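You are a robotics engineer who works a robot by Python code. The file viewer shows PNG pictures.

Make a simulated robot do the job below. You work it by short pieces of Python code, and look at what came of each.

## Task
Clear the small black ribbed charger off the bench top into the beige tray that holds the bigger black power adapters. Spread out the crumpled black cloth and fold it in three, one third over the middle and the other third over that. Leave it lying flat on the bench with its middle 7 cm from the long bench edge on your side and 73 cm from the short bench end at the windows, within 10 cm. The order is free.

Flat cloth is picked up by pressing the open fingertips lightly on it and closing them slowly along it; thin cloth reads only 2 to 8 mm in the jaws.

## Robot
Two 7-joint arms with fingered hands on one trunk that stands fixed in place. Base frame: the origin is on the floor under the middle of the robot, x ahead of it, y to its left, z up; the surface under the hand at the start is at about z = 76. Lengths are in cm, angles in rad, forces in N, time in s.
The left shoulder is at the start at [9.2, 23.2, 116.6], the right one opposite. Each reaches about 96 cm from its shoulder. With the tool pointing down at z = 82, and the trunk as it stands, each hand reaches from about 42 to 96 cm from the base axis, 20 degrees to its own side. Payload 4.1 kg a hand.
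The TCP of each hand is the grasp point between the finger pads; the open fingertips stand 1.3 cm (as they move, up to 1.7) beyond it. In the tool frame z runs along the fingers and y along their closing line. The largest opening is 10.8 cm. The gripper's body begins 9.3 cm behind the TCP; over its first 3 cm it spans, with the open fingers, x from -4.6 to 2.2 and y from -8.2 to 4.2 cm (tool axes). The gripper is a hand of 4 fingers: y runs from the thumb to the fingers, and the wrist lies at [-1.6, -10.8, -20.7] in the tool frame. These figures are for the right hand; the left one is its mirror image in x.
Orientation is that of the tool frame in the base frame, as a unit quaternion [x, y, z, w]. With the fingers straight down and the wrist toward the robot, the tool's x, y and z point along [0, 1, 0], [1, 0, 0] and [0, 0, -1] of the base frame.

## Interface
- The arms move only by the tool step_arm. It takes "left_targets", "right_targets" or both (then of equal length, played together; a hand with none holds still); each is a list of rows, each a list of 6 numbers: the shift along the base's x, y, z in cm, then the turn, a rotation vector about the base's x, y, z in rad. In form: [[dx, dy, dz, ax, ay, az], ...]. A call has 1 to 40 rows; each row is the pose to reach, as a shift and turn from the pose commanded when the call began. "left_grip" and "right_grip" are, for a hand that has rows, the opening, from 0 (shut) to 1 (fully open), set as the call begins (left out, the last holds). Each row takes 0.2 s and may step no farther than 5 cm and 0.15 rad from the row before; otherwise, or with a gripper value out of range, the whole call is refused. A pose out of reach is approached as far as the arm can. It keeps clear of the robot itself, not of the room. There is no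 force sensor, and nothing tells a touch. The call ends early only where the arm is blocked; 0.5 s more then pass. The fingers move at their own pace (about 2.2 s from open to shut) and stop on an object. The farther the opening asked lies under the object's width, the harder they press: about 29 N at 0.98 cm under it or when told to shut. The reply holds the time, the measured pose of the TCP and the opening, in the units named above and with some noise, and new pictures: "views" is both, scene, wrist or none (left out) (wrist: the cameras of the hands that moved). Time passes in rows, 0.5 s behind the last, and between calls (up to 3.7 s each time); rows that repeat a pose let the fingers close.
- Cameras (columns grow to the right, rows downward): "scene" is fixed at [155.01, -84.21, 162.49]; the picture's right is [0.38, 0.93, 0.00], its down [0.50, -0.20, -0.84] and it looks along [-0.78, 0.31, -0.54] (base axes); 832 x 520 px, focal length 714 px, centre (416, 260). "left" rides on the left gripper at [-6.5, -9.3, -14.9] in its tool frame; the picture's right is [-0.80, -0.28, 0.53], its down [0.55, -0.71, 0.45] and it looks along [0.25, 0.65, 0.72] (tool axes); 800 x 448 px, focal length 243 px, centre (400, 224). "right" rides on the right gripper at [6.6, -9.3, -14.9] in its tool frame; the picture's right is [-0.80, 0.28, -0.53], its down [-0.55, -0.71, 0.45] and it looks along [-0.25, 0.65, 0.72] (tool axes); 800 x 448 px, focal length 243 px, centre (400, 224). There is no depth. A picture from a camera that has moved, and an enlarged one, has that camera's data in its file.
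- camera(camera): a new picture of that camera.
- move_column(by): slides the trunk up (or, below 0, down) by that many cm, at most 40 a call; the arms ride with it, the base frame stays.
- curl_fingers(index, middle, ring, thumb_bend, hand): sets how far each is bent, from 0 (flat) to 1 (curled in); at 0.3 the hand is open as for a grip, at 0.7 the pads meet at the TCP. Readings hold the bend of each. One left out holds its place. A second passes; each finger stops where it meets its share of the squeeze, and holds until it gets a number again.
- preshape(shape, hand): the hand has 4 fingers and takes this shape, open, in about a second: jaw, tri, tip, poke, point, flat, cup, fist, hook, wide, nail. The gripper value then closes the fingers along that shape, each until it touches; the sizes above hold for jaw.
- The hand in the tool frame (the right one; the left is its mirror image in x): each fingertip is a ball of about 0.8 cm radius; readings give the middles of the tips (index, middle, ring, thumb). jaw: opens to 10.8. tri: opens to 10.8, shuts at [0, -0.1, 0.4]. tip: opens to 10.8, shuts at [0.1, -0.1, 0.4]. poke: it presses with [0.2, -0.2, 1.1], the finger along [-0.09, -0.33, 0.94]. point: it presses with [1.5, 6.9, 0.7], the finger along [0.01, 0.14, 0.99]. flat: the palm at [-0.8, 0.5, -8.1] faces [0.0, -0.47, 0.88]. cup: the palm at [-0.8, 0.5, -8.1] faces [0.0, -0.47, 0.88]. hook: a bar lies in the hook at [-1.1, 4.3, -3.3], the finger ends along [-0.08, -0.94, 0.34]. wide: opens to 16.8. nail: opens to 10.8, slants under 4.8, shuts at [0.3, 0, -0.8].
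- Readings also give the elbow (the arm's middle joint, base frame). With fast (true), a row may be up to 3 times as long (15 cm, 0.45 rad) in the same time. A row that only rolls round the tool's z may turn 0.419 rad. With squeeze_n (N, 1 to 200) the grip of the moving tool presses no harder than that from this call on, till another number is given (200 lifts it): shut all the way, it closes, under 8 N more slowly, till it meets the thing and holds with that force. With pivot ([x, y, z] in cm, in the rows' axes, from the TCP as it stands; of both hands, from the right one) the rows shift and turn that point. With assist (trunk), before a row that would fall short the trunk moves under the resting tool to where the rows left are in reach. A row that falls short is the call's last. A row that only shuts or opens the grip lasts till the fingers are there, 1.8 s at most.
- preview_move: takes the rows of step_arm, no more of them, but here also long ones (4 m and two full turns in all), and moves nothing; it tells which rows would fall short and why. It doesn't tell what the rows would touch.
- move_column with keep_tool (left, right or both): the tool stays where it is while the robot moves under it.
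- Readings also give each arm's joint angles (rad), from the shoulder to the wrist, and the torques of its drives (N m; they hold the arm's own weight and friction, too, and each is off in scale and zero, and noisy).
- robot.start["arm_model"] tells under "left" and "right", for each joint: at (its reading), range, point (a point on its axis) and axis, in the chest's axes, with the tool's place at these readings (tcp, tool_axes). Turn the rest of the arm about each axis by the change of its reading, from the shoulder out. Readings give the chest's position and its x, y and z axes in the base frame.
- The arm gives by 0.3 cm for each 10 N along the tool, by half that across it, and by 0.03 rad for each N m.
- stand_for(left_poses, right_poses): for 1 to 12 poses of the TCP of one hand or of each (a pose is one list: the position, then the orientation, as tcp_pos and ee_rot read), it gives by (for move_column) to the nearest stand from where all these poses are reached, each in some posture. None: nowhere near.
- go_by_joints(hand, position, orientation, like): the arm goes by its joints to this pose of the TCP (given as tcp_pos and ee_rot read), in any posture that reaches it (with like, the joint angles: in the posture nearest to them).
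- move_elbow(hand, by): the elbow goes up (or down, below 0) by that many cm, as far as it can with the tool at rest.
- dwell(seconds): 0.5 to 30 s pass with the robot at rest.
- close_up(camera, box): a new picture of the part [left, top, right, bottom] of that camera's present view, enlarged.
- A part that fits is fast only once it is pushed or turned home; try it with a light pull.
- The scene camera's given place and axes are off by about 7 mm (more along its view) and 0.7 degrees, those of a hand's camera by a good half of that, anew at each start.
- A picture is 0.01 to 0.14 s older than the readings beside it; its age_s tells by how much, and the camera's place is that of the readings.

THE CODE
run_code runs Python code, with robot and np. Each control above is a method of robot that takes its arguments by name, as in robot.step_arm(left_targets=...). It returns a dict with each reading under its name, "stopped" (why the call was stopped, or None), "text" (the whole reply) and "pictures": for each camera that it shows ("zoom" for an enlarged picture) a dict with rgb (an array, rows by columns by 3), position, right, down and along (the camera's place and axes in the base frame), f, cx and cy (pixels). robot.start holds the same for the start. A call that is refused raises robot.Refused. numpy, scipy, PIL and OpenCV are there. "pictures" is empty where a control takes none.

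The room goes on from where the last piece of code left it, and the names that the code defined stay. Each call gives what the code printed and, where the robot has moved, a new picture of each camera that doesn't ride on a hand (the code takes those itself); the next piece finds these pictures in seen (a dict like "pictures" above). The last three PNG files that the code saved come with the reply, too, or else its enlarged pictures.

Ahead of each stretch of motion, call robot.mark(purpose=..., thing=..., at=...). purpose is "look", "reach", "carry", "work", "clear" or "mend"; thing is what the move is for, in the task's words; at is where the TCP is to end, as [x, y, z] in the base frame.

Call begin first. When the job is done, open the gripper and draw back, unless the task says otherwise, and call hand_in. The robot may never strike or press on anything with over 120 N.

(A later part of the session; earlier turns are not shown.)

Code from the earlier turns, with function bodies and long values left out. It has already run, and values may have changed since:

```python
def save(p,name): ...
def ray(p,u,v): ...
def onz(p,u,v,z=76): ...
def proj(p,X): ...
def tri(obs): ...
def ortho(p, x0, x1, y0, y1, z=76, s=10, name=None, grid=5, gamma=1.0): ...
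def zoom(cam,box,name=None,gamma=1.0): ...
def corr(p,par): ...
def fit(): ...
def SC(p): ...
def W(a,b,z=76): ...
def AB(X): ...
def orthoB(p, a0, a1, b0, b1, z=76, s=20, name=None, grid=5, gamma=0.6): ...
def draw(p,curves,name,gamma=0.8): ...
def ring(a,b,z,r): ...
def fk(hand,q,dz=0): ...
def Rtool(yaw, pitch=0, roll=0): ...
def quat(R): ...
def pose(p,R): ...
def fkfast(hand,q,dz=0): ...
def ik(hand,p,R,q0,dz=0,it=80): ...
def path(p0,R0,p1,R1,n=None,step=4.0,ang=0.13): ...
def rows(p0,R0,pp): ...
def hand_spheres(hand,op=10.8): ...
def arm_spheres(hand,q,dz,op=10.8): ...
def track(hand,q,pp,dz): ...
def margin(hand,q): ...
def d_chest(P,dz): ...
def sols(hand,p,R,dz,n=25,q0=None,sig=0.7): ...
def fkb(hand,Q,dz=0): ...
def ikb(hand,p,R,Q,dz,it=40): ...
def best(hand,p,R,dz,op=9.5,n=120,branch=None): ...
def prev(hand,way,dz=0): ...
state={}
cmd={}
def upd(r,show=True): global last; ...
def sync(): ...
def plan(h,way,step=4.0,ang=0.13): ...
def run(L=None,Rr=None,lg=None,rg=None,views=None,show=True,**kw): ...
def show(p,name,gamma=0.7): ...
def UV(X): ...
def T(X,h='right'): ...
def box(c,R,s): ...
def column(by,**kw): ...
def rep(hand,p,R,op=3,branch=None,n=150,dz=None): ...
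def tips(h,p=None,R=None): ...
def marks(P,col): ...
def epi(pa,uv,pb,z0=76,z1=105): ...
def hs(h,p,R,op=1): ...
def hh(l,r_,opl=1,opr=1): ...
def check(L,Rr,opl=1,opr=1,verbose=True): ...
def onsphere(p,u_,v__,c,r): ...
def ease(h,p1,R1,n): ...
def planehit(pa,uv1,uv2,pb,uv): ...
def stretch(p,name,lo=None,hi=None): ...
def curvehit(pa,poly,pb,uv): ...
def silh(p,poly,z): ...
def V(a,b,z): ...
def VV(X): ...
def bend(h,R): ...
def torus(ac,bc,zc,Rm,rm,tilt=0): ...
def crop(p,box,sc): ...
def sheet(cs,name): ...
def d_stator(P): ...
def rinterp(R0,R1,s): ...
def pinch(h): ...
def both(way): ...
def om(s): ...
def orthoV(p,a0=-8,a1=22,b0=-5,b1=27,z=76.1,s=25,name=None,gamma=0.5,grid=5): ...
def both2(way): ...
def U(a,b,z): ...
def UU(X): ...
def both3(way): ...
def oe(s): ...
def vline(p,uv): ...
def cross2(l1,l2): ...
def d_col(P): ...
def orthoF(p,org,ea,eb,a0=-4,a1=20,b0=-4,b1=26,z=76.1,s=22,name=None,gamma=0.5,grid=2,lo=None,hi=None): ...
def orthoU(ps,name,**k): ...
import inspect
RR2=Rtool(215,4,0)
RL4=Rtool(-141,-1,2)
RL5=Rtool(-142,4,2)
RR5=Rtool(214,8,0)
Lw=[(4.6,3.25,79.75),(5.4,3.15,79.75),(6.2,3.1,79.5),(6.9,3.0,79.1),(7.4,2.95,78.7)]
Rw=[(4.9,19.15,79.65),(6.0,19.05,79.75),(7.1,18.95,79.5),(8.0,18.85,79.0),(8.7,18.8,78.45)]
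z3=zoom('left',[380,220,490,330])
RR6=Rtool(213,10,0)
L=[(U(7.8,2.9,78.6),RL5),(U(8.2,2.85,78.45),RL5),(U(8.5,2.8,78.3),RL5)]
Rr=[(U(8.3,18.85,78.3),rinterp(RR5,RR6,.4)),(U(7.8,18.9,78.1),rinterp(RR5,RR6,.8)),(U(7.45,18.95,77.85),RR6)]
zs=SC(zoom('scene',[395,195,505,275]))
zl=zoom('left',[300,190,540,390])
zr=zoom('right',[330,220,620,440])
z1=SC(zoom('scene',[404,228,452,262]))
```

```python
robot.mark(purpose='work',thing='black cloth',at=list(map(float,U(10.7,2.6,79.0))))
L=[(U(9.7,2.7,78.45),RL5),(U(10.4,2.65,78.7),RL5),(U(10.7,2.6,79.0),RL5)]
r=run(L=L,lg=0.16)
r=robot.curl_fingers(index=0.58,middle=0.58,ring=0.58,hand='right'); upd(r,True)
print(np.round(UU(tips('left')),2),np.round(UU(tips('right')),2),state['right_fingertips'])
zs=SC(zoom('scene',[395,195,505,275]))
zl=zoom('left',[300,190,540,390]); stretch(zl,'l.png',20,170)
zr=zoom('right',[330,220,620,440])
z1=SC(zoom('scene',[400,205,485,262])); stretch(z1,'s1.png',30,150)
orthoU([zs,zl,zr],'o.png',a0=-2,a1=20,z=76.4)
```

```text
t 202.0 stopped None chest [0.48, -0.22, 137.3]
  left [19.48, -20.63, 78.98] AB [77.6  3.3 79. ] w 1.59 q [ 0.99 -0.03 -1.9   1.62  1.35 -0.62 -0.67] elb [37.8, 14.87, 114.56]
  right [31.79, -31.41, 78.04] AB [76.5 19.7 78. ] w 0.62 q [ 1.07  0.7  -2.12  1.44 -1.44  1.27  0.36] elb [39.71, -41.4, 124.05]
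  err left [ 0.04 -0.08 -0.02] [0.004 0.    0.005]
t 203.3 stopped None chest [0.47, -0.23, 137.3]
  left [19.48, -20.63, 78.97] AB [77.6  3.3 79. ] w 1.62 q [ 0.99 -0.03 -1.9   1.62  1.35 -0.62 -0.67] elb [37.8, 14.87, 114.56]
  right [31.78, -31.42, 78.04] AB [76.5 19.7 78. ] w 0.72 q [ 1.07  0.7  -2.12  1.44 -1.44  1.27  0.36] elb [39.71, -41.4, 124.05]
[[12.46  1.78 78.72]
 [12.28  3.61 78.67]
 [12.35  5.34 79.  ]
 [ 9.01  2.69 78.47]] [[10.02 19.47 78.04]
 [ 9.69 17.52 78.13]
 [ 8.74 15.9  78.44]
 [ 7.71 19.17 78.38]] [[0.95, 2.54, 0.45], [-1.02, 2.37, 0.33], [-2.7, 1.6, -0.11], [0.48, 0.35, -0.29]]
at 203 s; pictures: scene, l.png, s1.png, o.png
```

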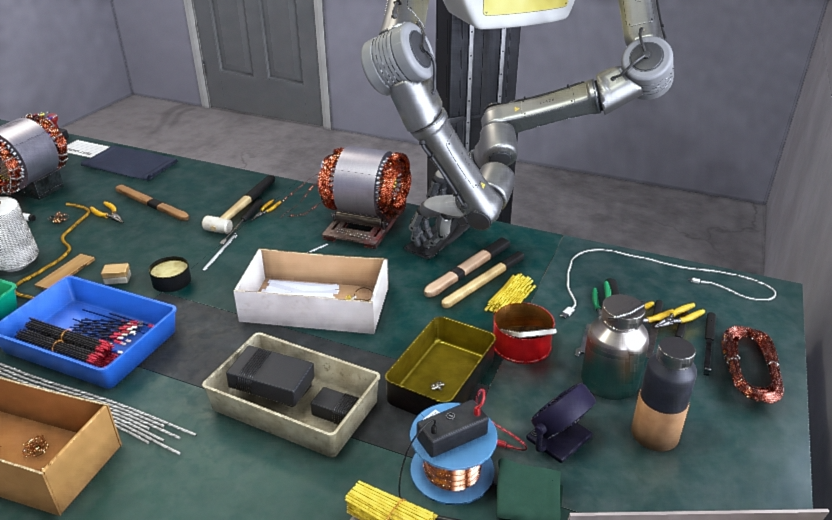

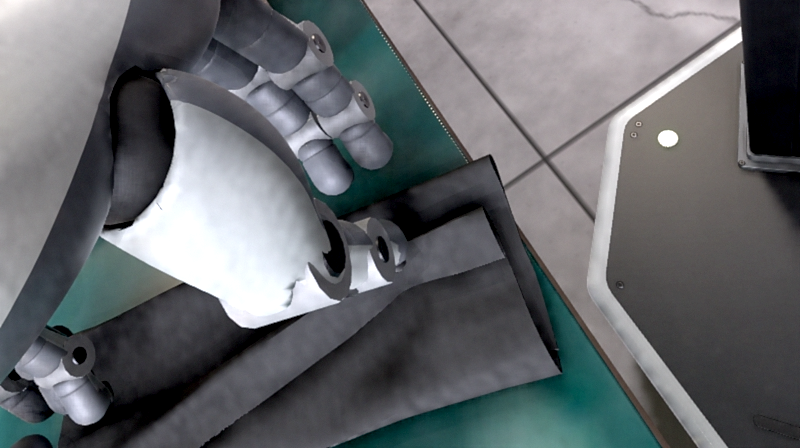

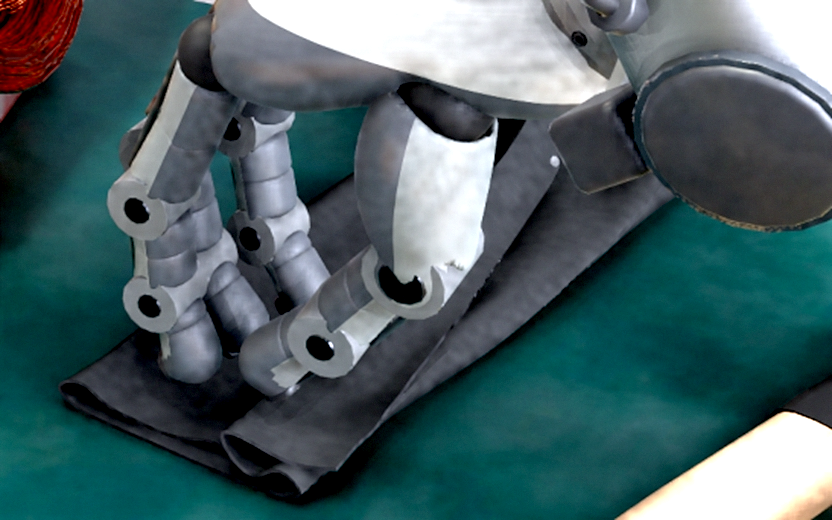

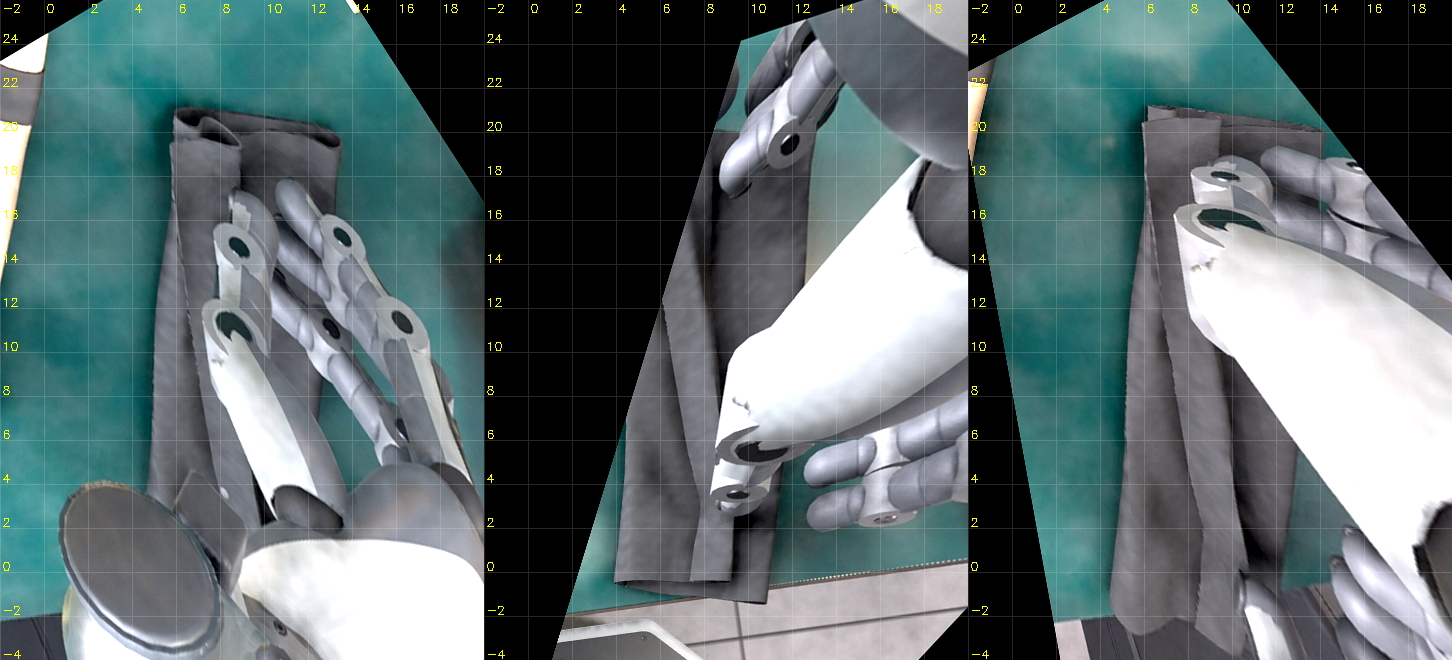

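```python
z2=zoom('right',[490,320,610,430]); stretch(z2,'r2.png',15,150)
z3=zoom('left',[400,240,490,330]); stretch(z3,'l2.png',15,150)
z4=zoom('right',[350,225,470,330]); stretch(z4,'r3.png',15,150)
```

```text
at 203 s; pictures: r2.png, l2.png, r3.png
```

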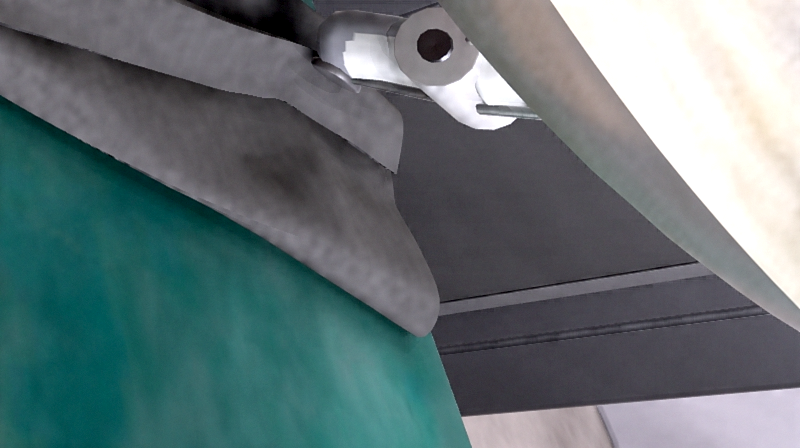

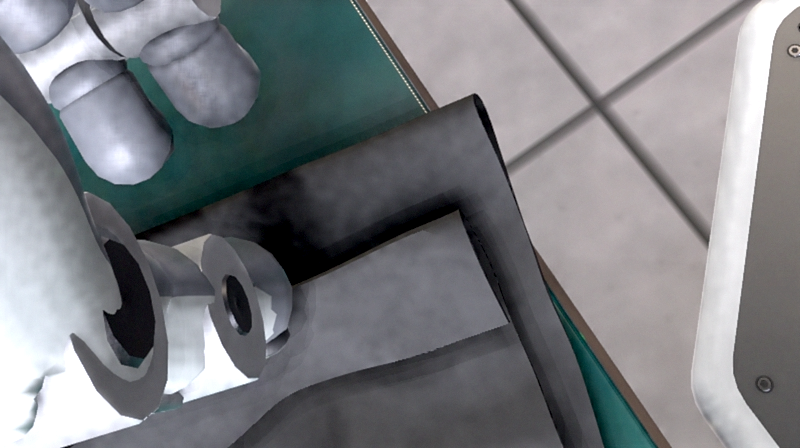

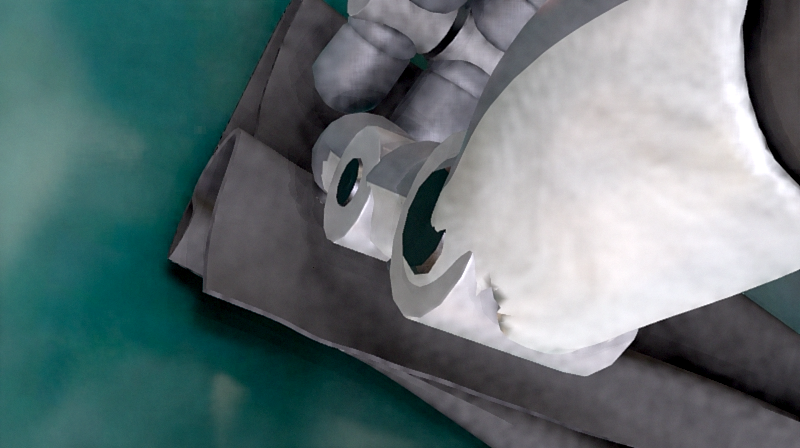

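```python
X,e=tri([(z2,397,173),(z3,508,323)]); print('near hem corner',np.round(UU(X),2),e)
X,e=tri([(z2,283,98),(z3,300,392)]); print('near hem kink',np.round(UU(X),2),e)
X,e=tri([(z2,402,118),(z3,458,212)]); print('near hem fold',np.round(UU(X),2),e)
z5=SC(zoom('scene',[404,228,452,262])); stretch(z5,'s1.png',30,150)
print(state['left_bend'],state['right_bend'])
```

```text
near hem corner [ 7.2  -0.5  77.41] [[0.3, 12.2], [-13.3, -17.1]]
near hem kink [ 7.91  2.87 76.88] [[-0.8, 14.7], [-13.9, -19.6]]
near hem fold [ 8.55 -0.63 77.92] [[-0.4, 6.6], [-7.3, -9.1]]
[0.63, 0.63, 0.64, 0.64] [0.57, 0.58, 0.64, 0.77]
at 203 s; pictures: s1.png
```

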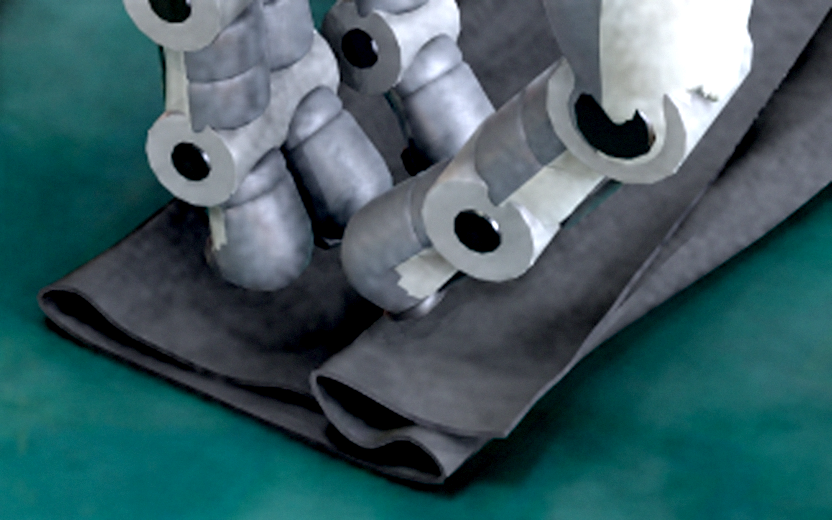

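```python
RL7=Rtool(-142,9,0); RR7=Rtool(212,16,0)
tl=np.array([0.05,-1.62,0.28]); tr=np.array([-0.05,-1.5,0.25])
def TL(a,b,z,R=None): R=RL7 if R is None else R; return (U(a,b,z)-R@tl,R)
def TR(a,b,z,R=None): R=RR7 if R is None else R; return (U(a,b,z)-R@tr,R)
L=[TL(8.8,2.6,78.8,rinterp(RL5,RL7,.4)),TL(8.2,2.4,78.8,rinterp(RL5,RL7,.8)),TL(7.9,2.2,78.5),TL(7.9,2.2,78.0),TL(7.9,2.2,77.55)]
Rr=[TR(6.3,18.9,78.5,rinterp(RR6,RR7,.4)),TR(6.6,18.8,78.7,rinterp(RR6,RR7,.8)),TR(6.6,18.7,78.4),TR(6.6,18.7,77.9),TR(6.6,18.7,77.4)]
L2=[TL(7.9+0.42*k,2.2-0.04*k,77.6) for k in range(1,7)]+[TL(11.1,1.9,78.2),TL(11.8,1.8,79.2),TL(12,1.8,80.5)]
R2=[TR(6.6+0.88*k,18.7-0.09*k,77.45) for k in range(1,7)]+[TR(12.5,18.1,78.1),TR(12.8,18.1,79.1),TR(12.3,18.1,80.4)]
print(np.round(UU(Rr[0][0]),2),np.round(UU(cmd['right'][0]),2))
ok=check(L+L2,Rr+R2,0.15,0.13)
```

```text
[ 7.71 18.84 79.07] [ 7.45 18.95 77.85]
dist [16.5 16.5 16.5 16.5 16.5 16.4 16.4 16.3 16.3 16.2 16.2 16.2 16.3 16.3]
gap  [5.3 5.6 5.9 5.9 5.9 5.7 5.6 5.5 5.3 5.2 5.2 5.2 5.3 5.4]
statL [5.2 6.1 6.6 6.6 6.6 6.2 5.8 5.4 5.  4.5 4.1 3.5 2.8 2.7]
statR [6.3 6.3 6.4 6.4 6.4 5.6 4.7 3.9 3.  2.2 1.3 0.7 0.4 0.8]
14 ['every row is in reach']
at 203 s; pictures: scene
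```

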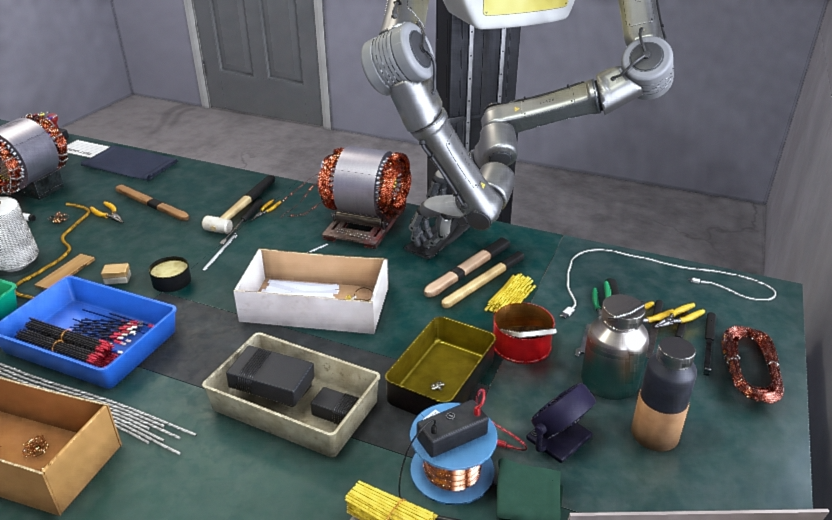

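```python
robot.mark(purpose='work',thing='black cloth',at=list(map(float,Rr[-1][0])))
r=run(L=L[:2],Rr=[(U(7.6,18.9,78.7),rinterp(RR6,RR7,.4)),(U(7.9,18.8,79.25),rinterp(RR6,RR7,.8))],show=False)
r=run(L=[L[2],L[2],L[3],L[4]],Rr=[TR(6.6,18.7,78.7),TR(6.6,18.7,78.4),TR(6.6,18.7,77.9),TR(6.6,18.7,77.4)],rg=0.13)
print(np.round(UU(tips('left')),2),np.round(UU(tips('right')),2),state['right_fingertips'])
z5=SC(zoom('scene',[404,228,452,262])); stretch(z5,'s1.png',30,150)
zl=zoom('left',[300,190,540,390]); stretch(zl,'l.png',20,170)
zr=zoom('right',[330,220,620,440]); stretch(zr,'r.png',20,170)
```

```text
t 205.5 stopped None chest [0.48, -0.19, 137.3]
  left [20.02, -19.46, 78.11] AB [76.4  2.9 78.1] w 1.62 q [ 0.95  0.03 -1.87  1.61  1.46 -0.57 -0.87] elb [37.37, 17.49, 113.79]
  right [31.17, -31.44, 78.32] AB [77.  19.2 78.3] w 1.71 q [ 1.05  0.66 -2.12  1.36 -1.38  1.36  0.32] elb [39.87, -39.88, 123.12]
  err left [-0.16  0.01  0.03] [-0.     0.002 -0.   ]
  err right [-0.09  0.27  0.27] [0.002 0.005 0.002]
[[11.33  1.17 77.98]
 [11.17  3.   77.99]
 [11.21  4.72 78.4 ]
 [ 7.93  2.11 77.46]] [[ 9.63 18.99 78.4 ]
 [ 9.58 17.22 78.41]
 [ 8.98 15.58 78.66]
 [ 6.81 18.41 77.73]] [[0.78, 1.64, 0.39], [-0.99, 1.74, 0.42], [-2.67, 1.37, 0.06], [-0.03, -1.19, 0.27]]
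at 206 s; pictures: scene, s1.png, l.png, r.png
```

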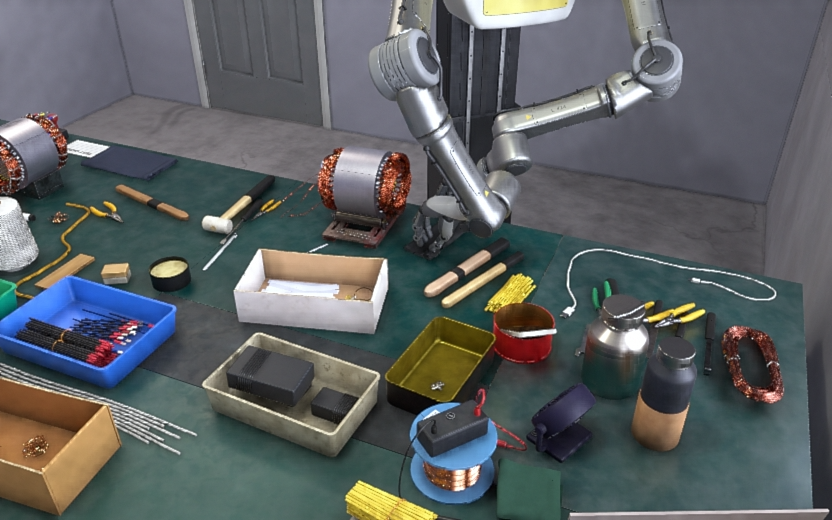

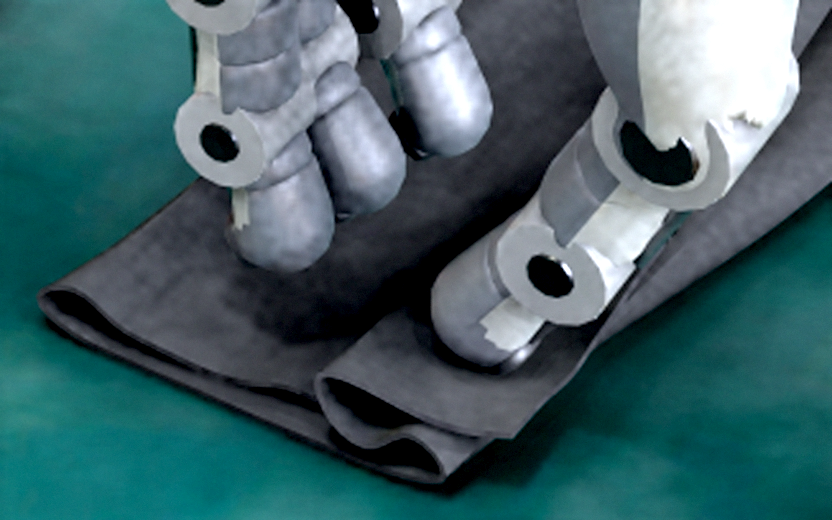

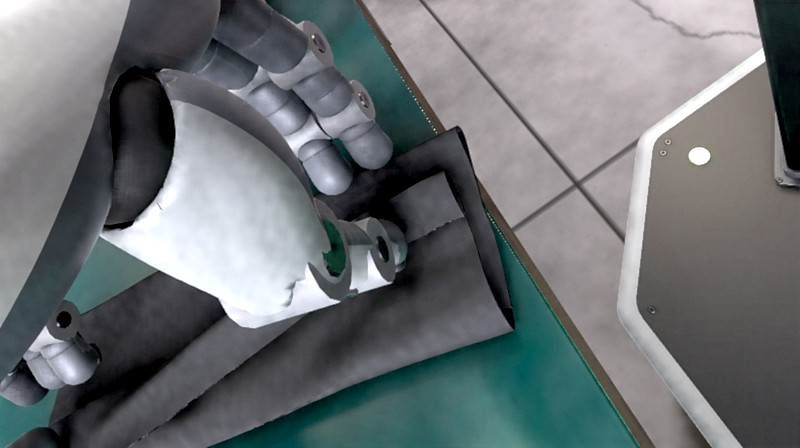

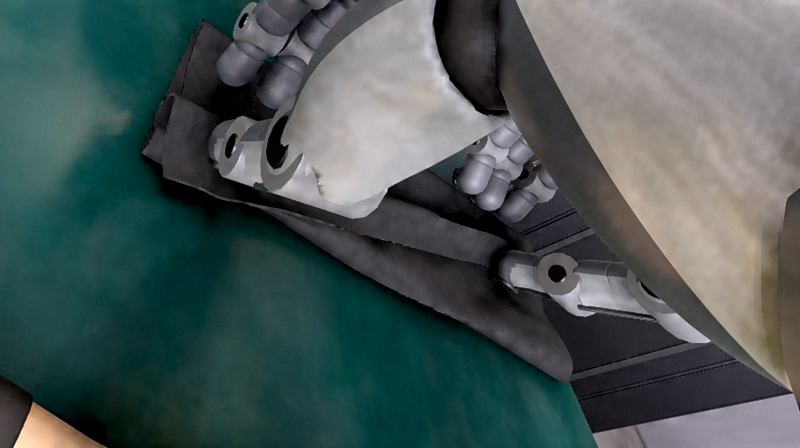

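```python
RR8=Rtool(212,23,0); tr=np.array([-0.03,-1.25,0.27])
L2=[TL(7.9+0.4*k,2.2-0.04*k,77.55) for k in range(1,8)]
R2=[TR(6.75+0.7*k,18.7-0.07*k,77.28,rinterp(RR7,RR8,k/7)) for k in range(1,8)]
if check(L2,R2,0.15,0.13):
    robot.mark(purpose='work',thing='black cloth',at=list(map(float,R2[-1][0])))
    r=run(L=L2,Rr=R2)
    print(np.round(UU(tips('left')),2),np.round(UU(tips('right')),2))
    z5=SC(zoom('scene',[404,228,452,262])); stretch(z5,'s1.png',30,150)
    zl=zoom('left',[300,190,540,390]); stretch(zl,'l.png',20,170)
    zr=zoom('right',[330,220,620,440]); stretch(zr,'r.png',20,170)
```

```text
dist [16.5 16.4 16.4 16.3 16.3 16.3 16.3]
gap  [6.  6.  6.  6.  5.9 5.9 5.9]
statL [6.2 5.8 5.4 5.  4.6 4.3 3.9]
statR [6.  5.4 4.9 4.3 3.7 3.1 2.5]
7 ['every row is in reach']
t 208.0 stopped None chest [0.46, -0.34, 137.25]
  left [17.66, -21.02, 78.12] AB [79.2  2.3 78.1] w 1.62 q [ 0.93 -0.01 -1.89  1.61  1.38 -0.56 -0.78] elb [36.71, 16.26, 112.38]
  right [27.1, -34.09, 78.37] AB [81.7 18.2 78.4] w 1.47 q [ 1.02  0.66 -2.18  1.36 -1.34  1.4   0.32] elb [39.27, -40.23, 121.76]
  err left [-0.11 -0.09  0.04] [-0.     0.002 -0.   ]
  err right [-0.1   0.08  0.35] [-0.001 -0.     0.003]
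[[14.16  0.99 77.99]
 [13.99  2.83 78.  ]
 [14.03  4.54 78.41]
 [10.75  1.93 77.47]] [[14.28 18.77 78.53]
 [14.24 16.84 78.62]
 [14.08 15.06 78.93]
 [11.35 18.18 77.54]]
at 208 s; pictures: scene, s1.png, l.png, r.png
```

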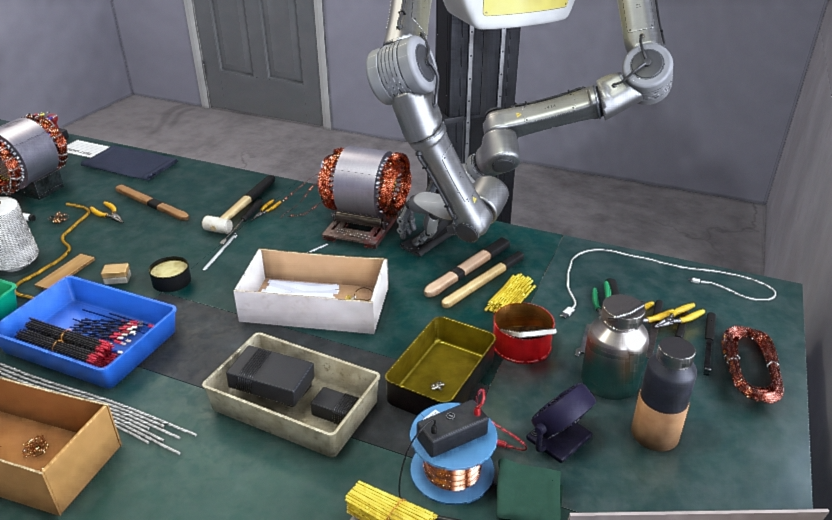

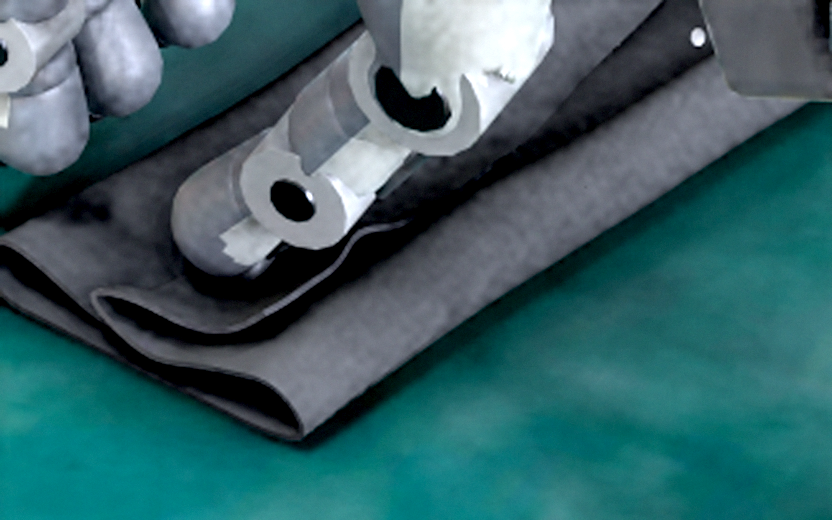

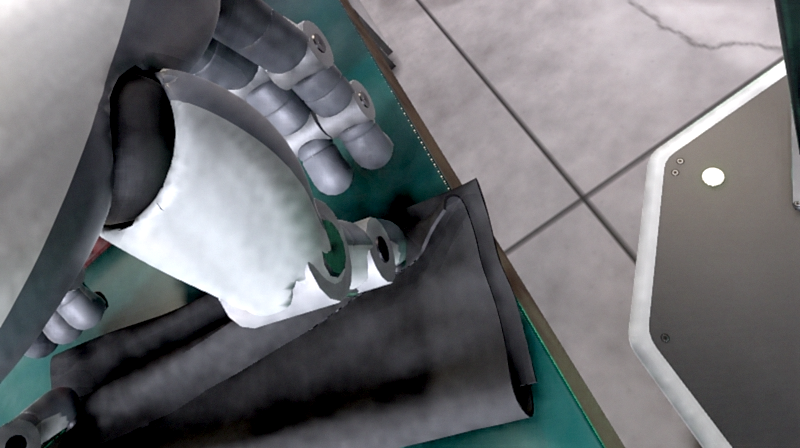

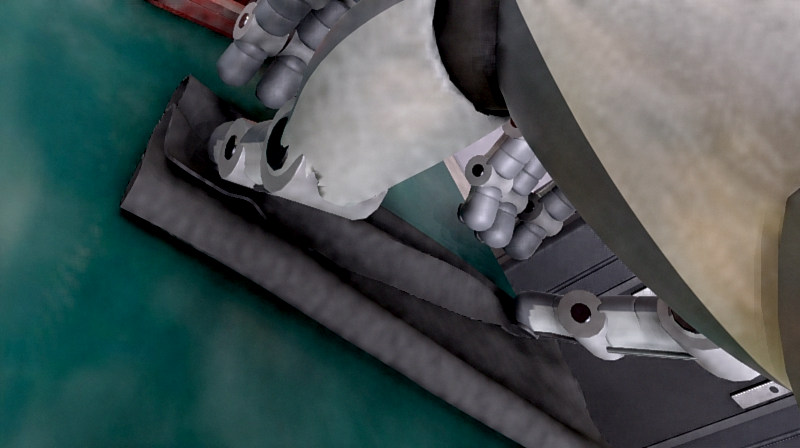

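```python
zs=SC(zoom('scene',[390,200,490,265]))
z5=SC(zoom('scene',[396,224,444,258])); stretch(z5,'s1.png',30,150)
z4=zoom('right',[350,235,480,340]); stretch(z4,'r3.png',15,120)
zl=zoom('left',[300,220,540,420])
orthoU([zs,zl,zr],'o.png',a0=-2,a1=20,z=76.4)
```

```text
at 208 s; pictures: s1.png, r3.png, o.png
```

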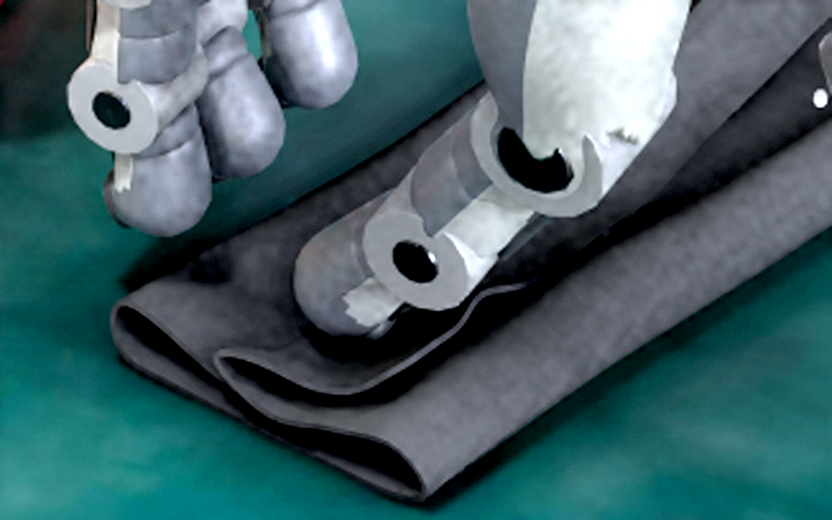

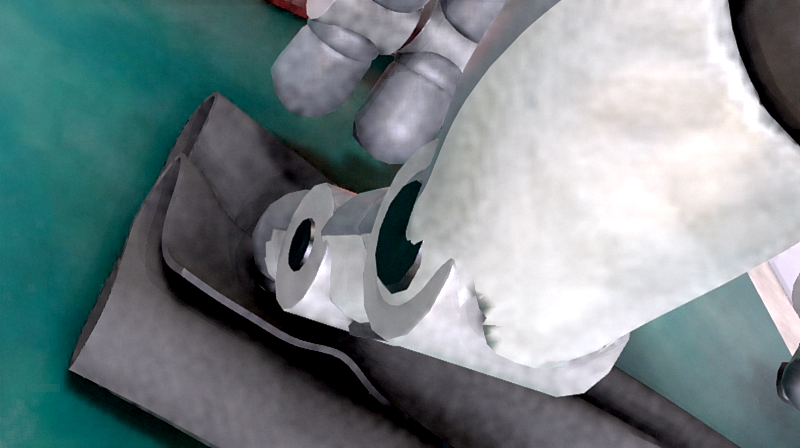

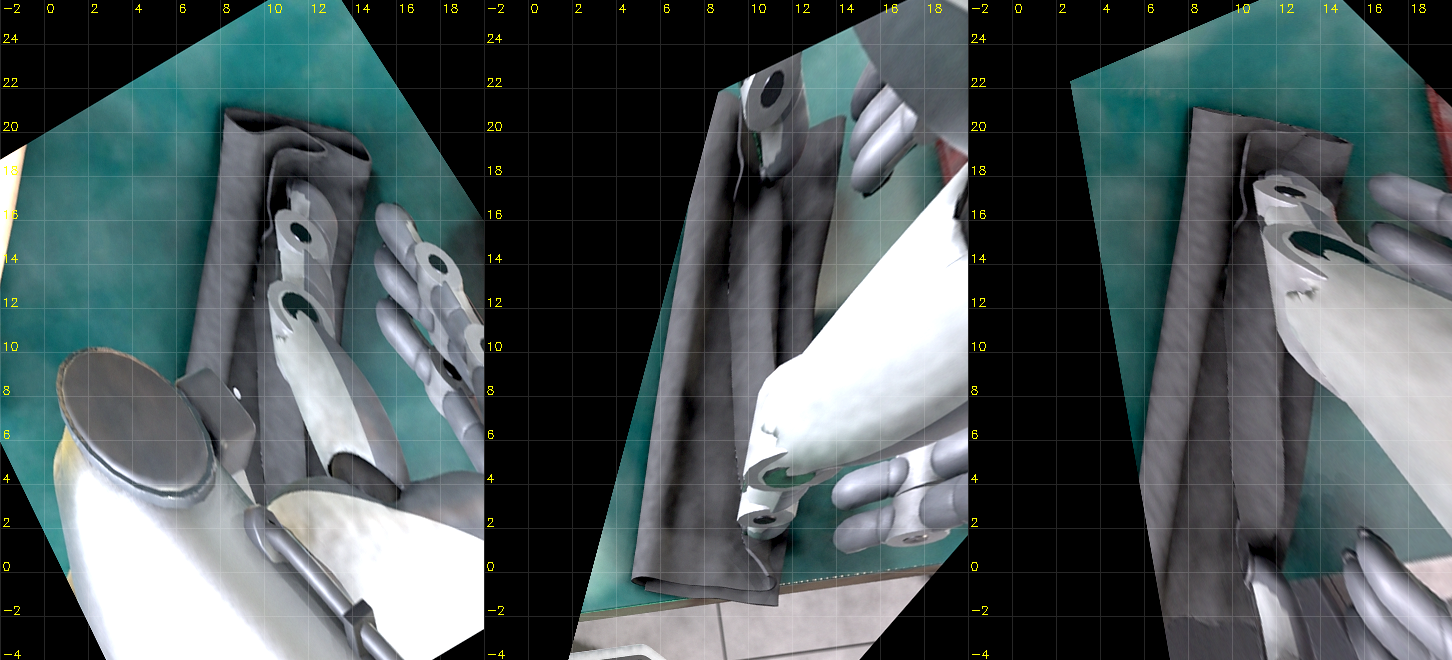

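```python
RR9=Rtool(212,31,0); RL8=Rtool(-142,12,0)
Lw=[(11.1,1.9,77.85),(11.6,1.85,78.1),(12.1,1.8,78.3),(12.5,1.8,78.7),(12.6,1.8,79.4),(12.3,1.8,80.4),(11.6,1.8,81.5)]
Rw=[(12.1,18.15,77.45),(12.55,18.1,77.5),(13.0,18.05,77.6),(13.4,18.0,77.9),(13.4,18.0,78.7),(12.8,18.1,79.9),(11.8,18.3,81.2)]
L2=[TL(*w,rinterp(RL7,RL8,min(1,(k+1)/4))) for k,w in enumerate(Lw)]
R2=[TR(*w,rinterp(RR8,RR9,min(1,(k+1)/4))) for k,w in enumerate(Rw)]
ok=check(L2,R2,0.15,0.13)
H=hs('right',*R2[3],0.13); d=d_stator(H); i=np.argsort(d)[:3]; print(np.round(AB(H[i,:3]),1),H[i,3],d[i])
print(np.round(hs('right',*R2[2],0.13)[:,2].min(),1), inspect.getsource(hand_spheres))
z=SC(zoom('scene',[370,160,500,260],'s.png',0.8))
```

```text
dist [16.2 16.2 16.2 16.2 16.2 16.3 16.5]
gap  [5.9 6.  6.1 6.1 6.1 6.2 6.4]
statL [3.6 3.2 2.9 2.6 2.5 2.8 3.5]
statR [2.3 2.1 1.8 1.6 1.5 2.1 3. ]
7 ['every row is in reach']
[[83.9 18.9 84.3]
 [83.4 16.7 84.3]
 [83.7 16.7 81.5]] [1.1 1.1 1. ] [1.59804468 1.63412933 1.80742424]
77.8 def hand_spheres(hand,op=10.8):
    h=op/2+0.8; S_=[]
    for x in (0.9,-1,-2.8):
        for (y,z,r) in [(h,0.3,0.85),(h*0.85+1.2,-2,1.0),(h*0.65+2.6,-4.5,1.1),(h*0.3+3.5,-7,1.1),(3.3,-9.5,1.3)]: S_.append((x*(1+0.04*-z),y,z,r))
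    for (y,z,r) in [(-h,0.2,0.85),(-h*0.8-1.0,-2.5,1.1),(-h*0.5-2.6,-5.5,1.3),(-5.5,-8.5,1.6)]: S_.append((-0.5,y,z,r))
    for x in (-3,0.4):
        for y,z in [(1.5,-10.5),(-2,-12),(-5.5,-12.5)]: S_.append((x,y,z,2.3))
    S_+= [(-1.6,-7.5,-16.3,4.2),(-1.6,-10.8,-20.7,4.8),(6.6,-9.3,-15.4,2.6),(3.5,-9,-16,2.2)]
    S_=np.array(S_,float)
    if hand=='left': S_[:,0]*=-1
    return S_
at 208 s; pictures: scene, s.png
```

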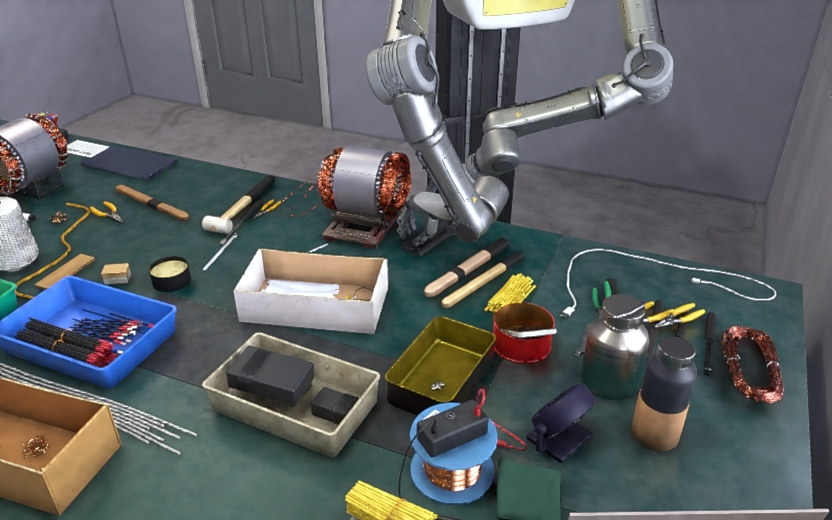

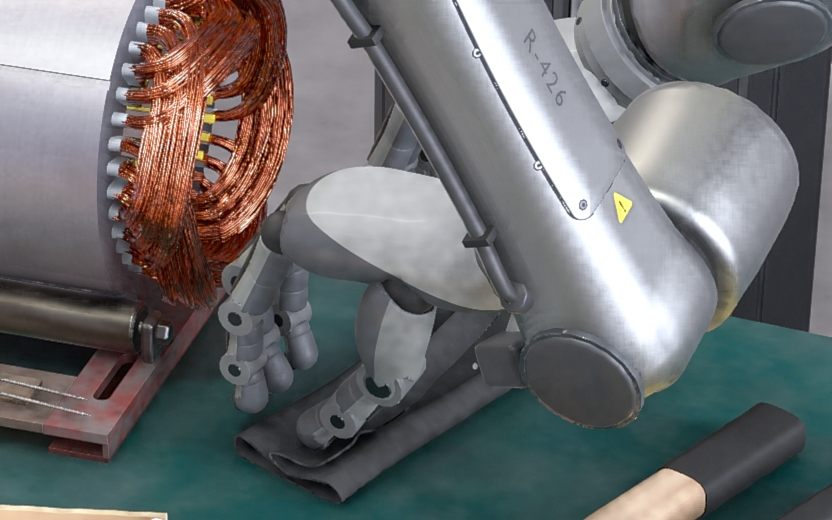

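```python
RR9=Rtool(212,29,0)
R2=[TR(*w,rinterp(RR8,RR9,min(1,(k+1)/4))) for k,w in enumerate(Rw)]
if check(L2,R2,0.15,0.13):
    robot.mark(purpose='work',thing='black cloth',at=list(map(float,R2[-1][0])))
    r=run(L=L2,Rr=R2)
    print(np.round(UU(tips('left')),2),np.round(UU(tips('right')),2))
    zs=SC(zoom('scene',[390,200,490,265])); stretch(zs,'s1.png',30,150)
    zl=zoom('left',[280,220,540,430]); stretch(zl,'l.png',20,170)
    zr=zoom('right',[330,220,620,440]); stretch(zr,'r.png',20,170)
```

```text
dist [16.2 16.2 16.2 16.2 16.2 16.3 16.5]
gap  [5.9 6.  6.  6.  6.  6.1 6.3]
statL [3.6 3.2 2.9 2.6 2.5 2.8 3.5]
statR [2.2 1.9 1.7 1.4 1.3 1.8 2.9]
7 ['every row is in reach']
t 209.8 stopped None chest [0.49, -0.3, 137.25]
  left [16.98, -21.37, 82.17] AB [79.9  2.1 82.2] w 1.62 q [ 0.96  0.02 -1.85  1.72  1.38 -0.57 -0.73] elb [37.68, 17.2, 113.65]
  right [27.02, -34.15, 82.26] AB [81.8 18.2 82.3] w 1.47 q [ 1.06  0.67 -2.18  1.4  -1.29  1.52  0.32] elb [39.82, -40.27, 123.19]
  err left [-0.02 -0.01  0.06] [ 0.002 -0.001 -0.   ]
  err right [-0.19  0.14  0.22] [ 0.004  0.006 -0.001]
[[14.92  0.86 82.13]
 [14.75  2.7  82.13]
 [14.77  4.41 82.54]
 [11.54  1.8  81.44]] [[14.36 18.77 82.57]
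 [14.3  16.84 82.69]
 [14.1  15.06 83.01]
 [11.55 18.17 81.29]]
at 210 s; pictures: scene, s1.png, l.png, r.png
```

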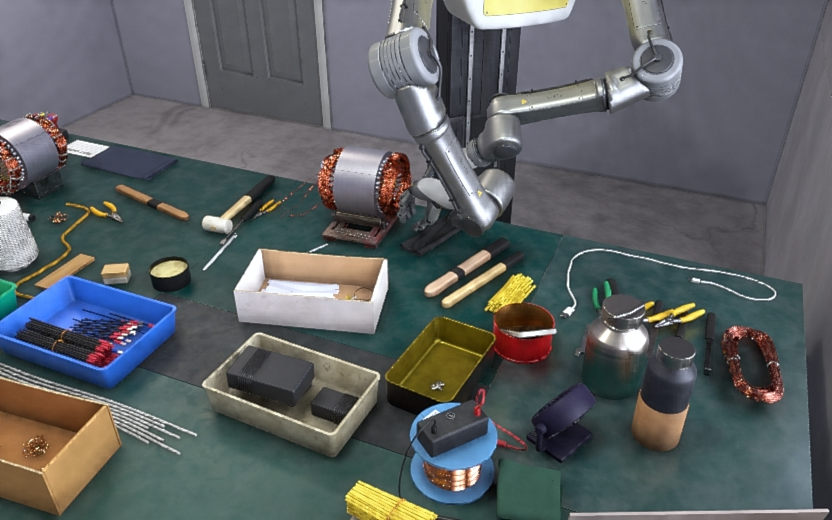

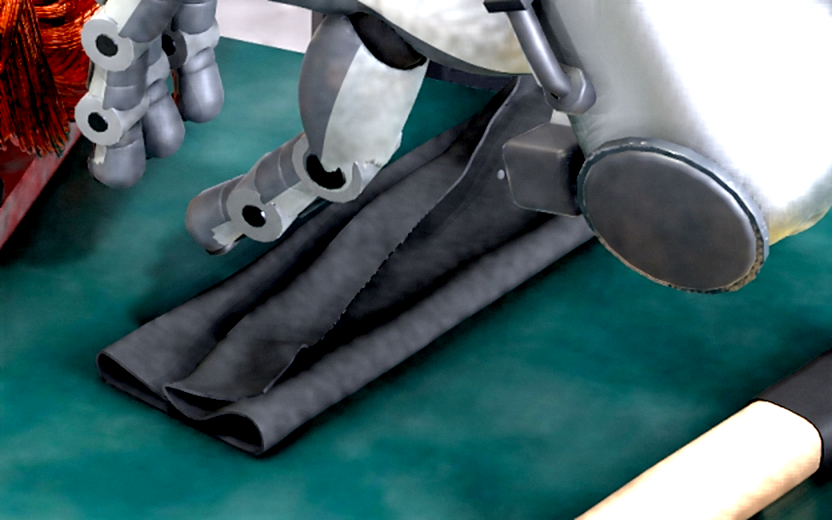

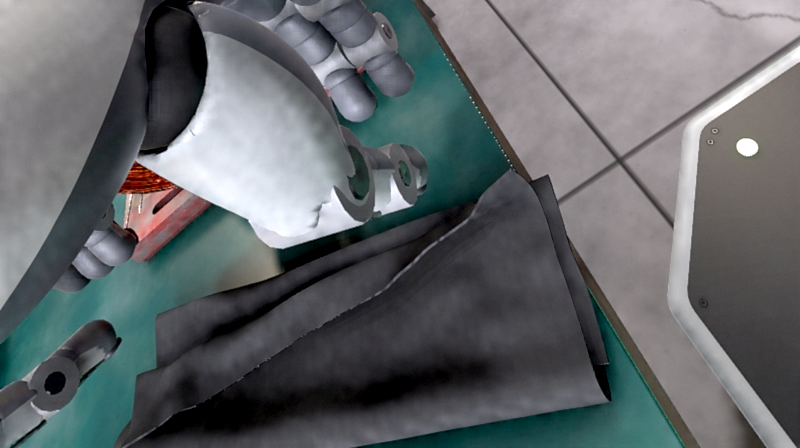

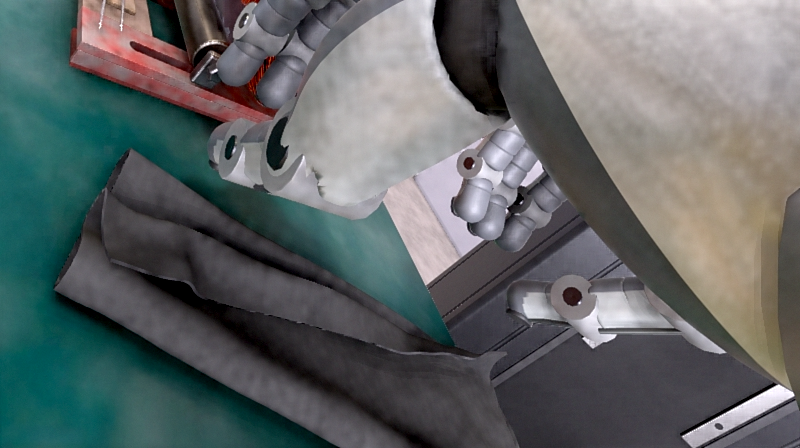

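```python
orthoU([zs,zl,zr],'o.png',a0=0,a1=20,z=76.6,s=26)
z5=SC(zoom('scene',[396,224,444,258])); stretch(z5,'s1.png',30,150)
z6=zoom('right',[345,300,525,430]); stretch(z6,'r3.png',15,120)
```

```text
at 210 s; pictures: o.png, s1.png, r3.png
```

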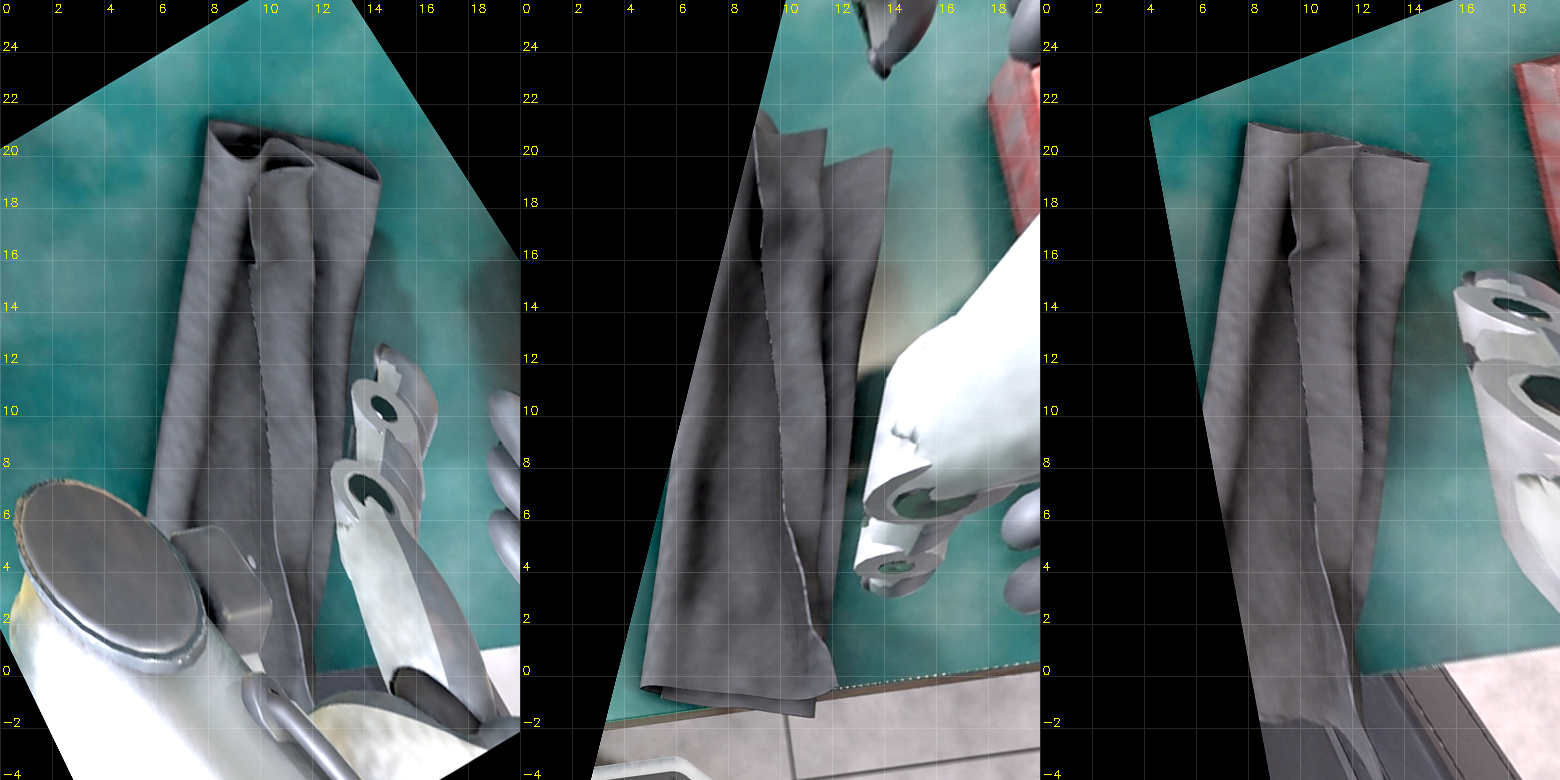

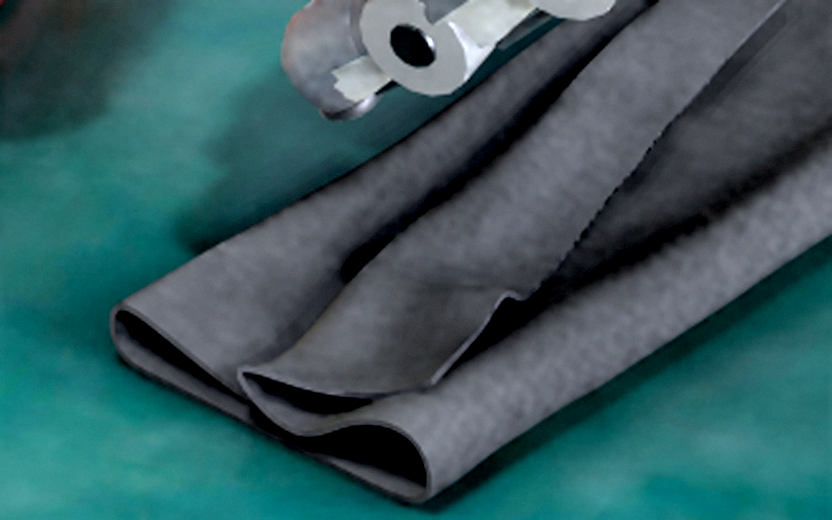

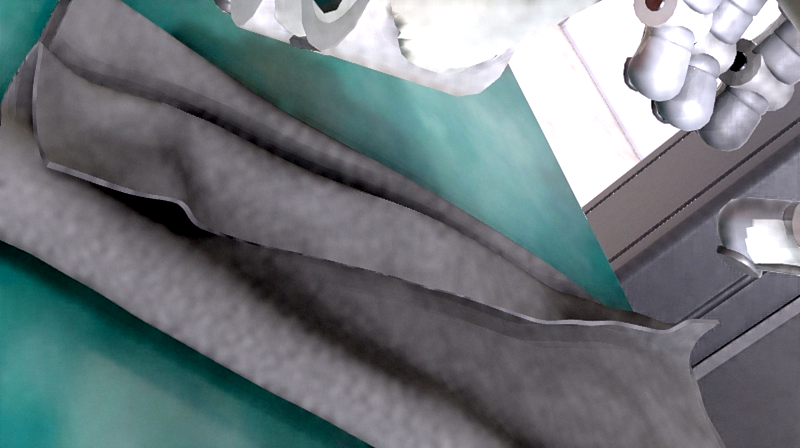

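```python
robot.mark(purpose='mend',thing='black cloth',at=list(map(float,U(8.9,6.0,77.6))))
r=robot.preshape(shape='poke',hand='right'); upd(r,True)
print(state['right_fingertips'],state['right_bend'],np.round(UU(tips('right')),2))
z=SC(zoom('scene',[370,160,500,260],'s.png',0.8))
zr=zoom('right',[300,150,620,440],'r.png',0.7)
```

```text
t 211.4 stopped None chest [0.5, -0.28, 137.23]
  left [16.94, -21.37, 82.18] AB [79.9  2.1 82.2] w 1.62 q [ 0.96  0.02 -1.85  1.72  1.38 -0.57 -0.73] elb [37.92, 17.42, 113.77]
  right [26.83, -34.12, 82.3] AB [81.9 18.1 82.3] w 0.0 q [ 1.06  0.66 -2.18  1.4  -1.28  1.52  0.32] elb [40.29, -40.01, 123.14]
[[0.28, 0.61, 0.53], [-0.99, -0.36, -4.51], [-2.69, -0.81, -5.35], [0.6, -0.22, -4.33]] [0.67, 0.9, 0.92, 1.0] [[13.77 18.1  82.14]
 [10.35 17.13 86.05]
 [ 9.41 15.51 86.57]
 [10.69 18.7  85.95]]
at 212 s; pictures: scene, s.png, r.png
```

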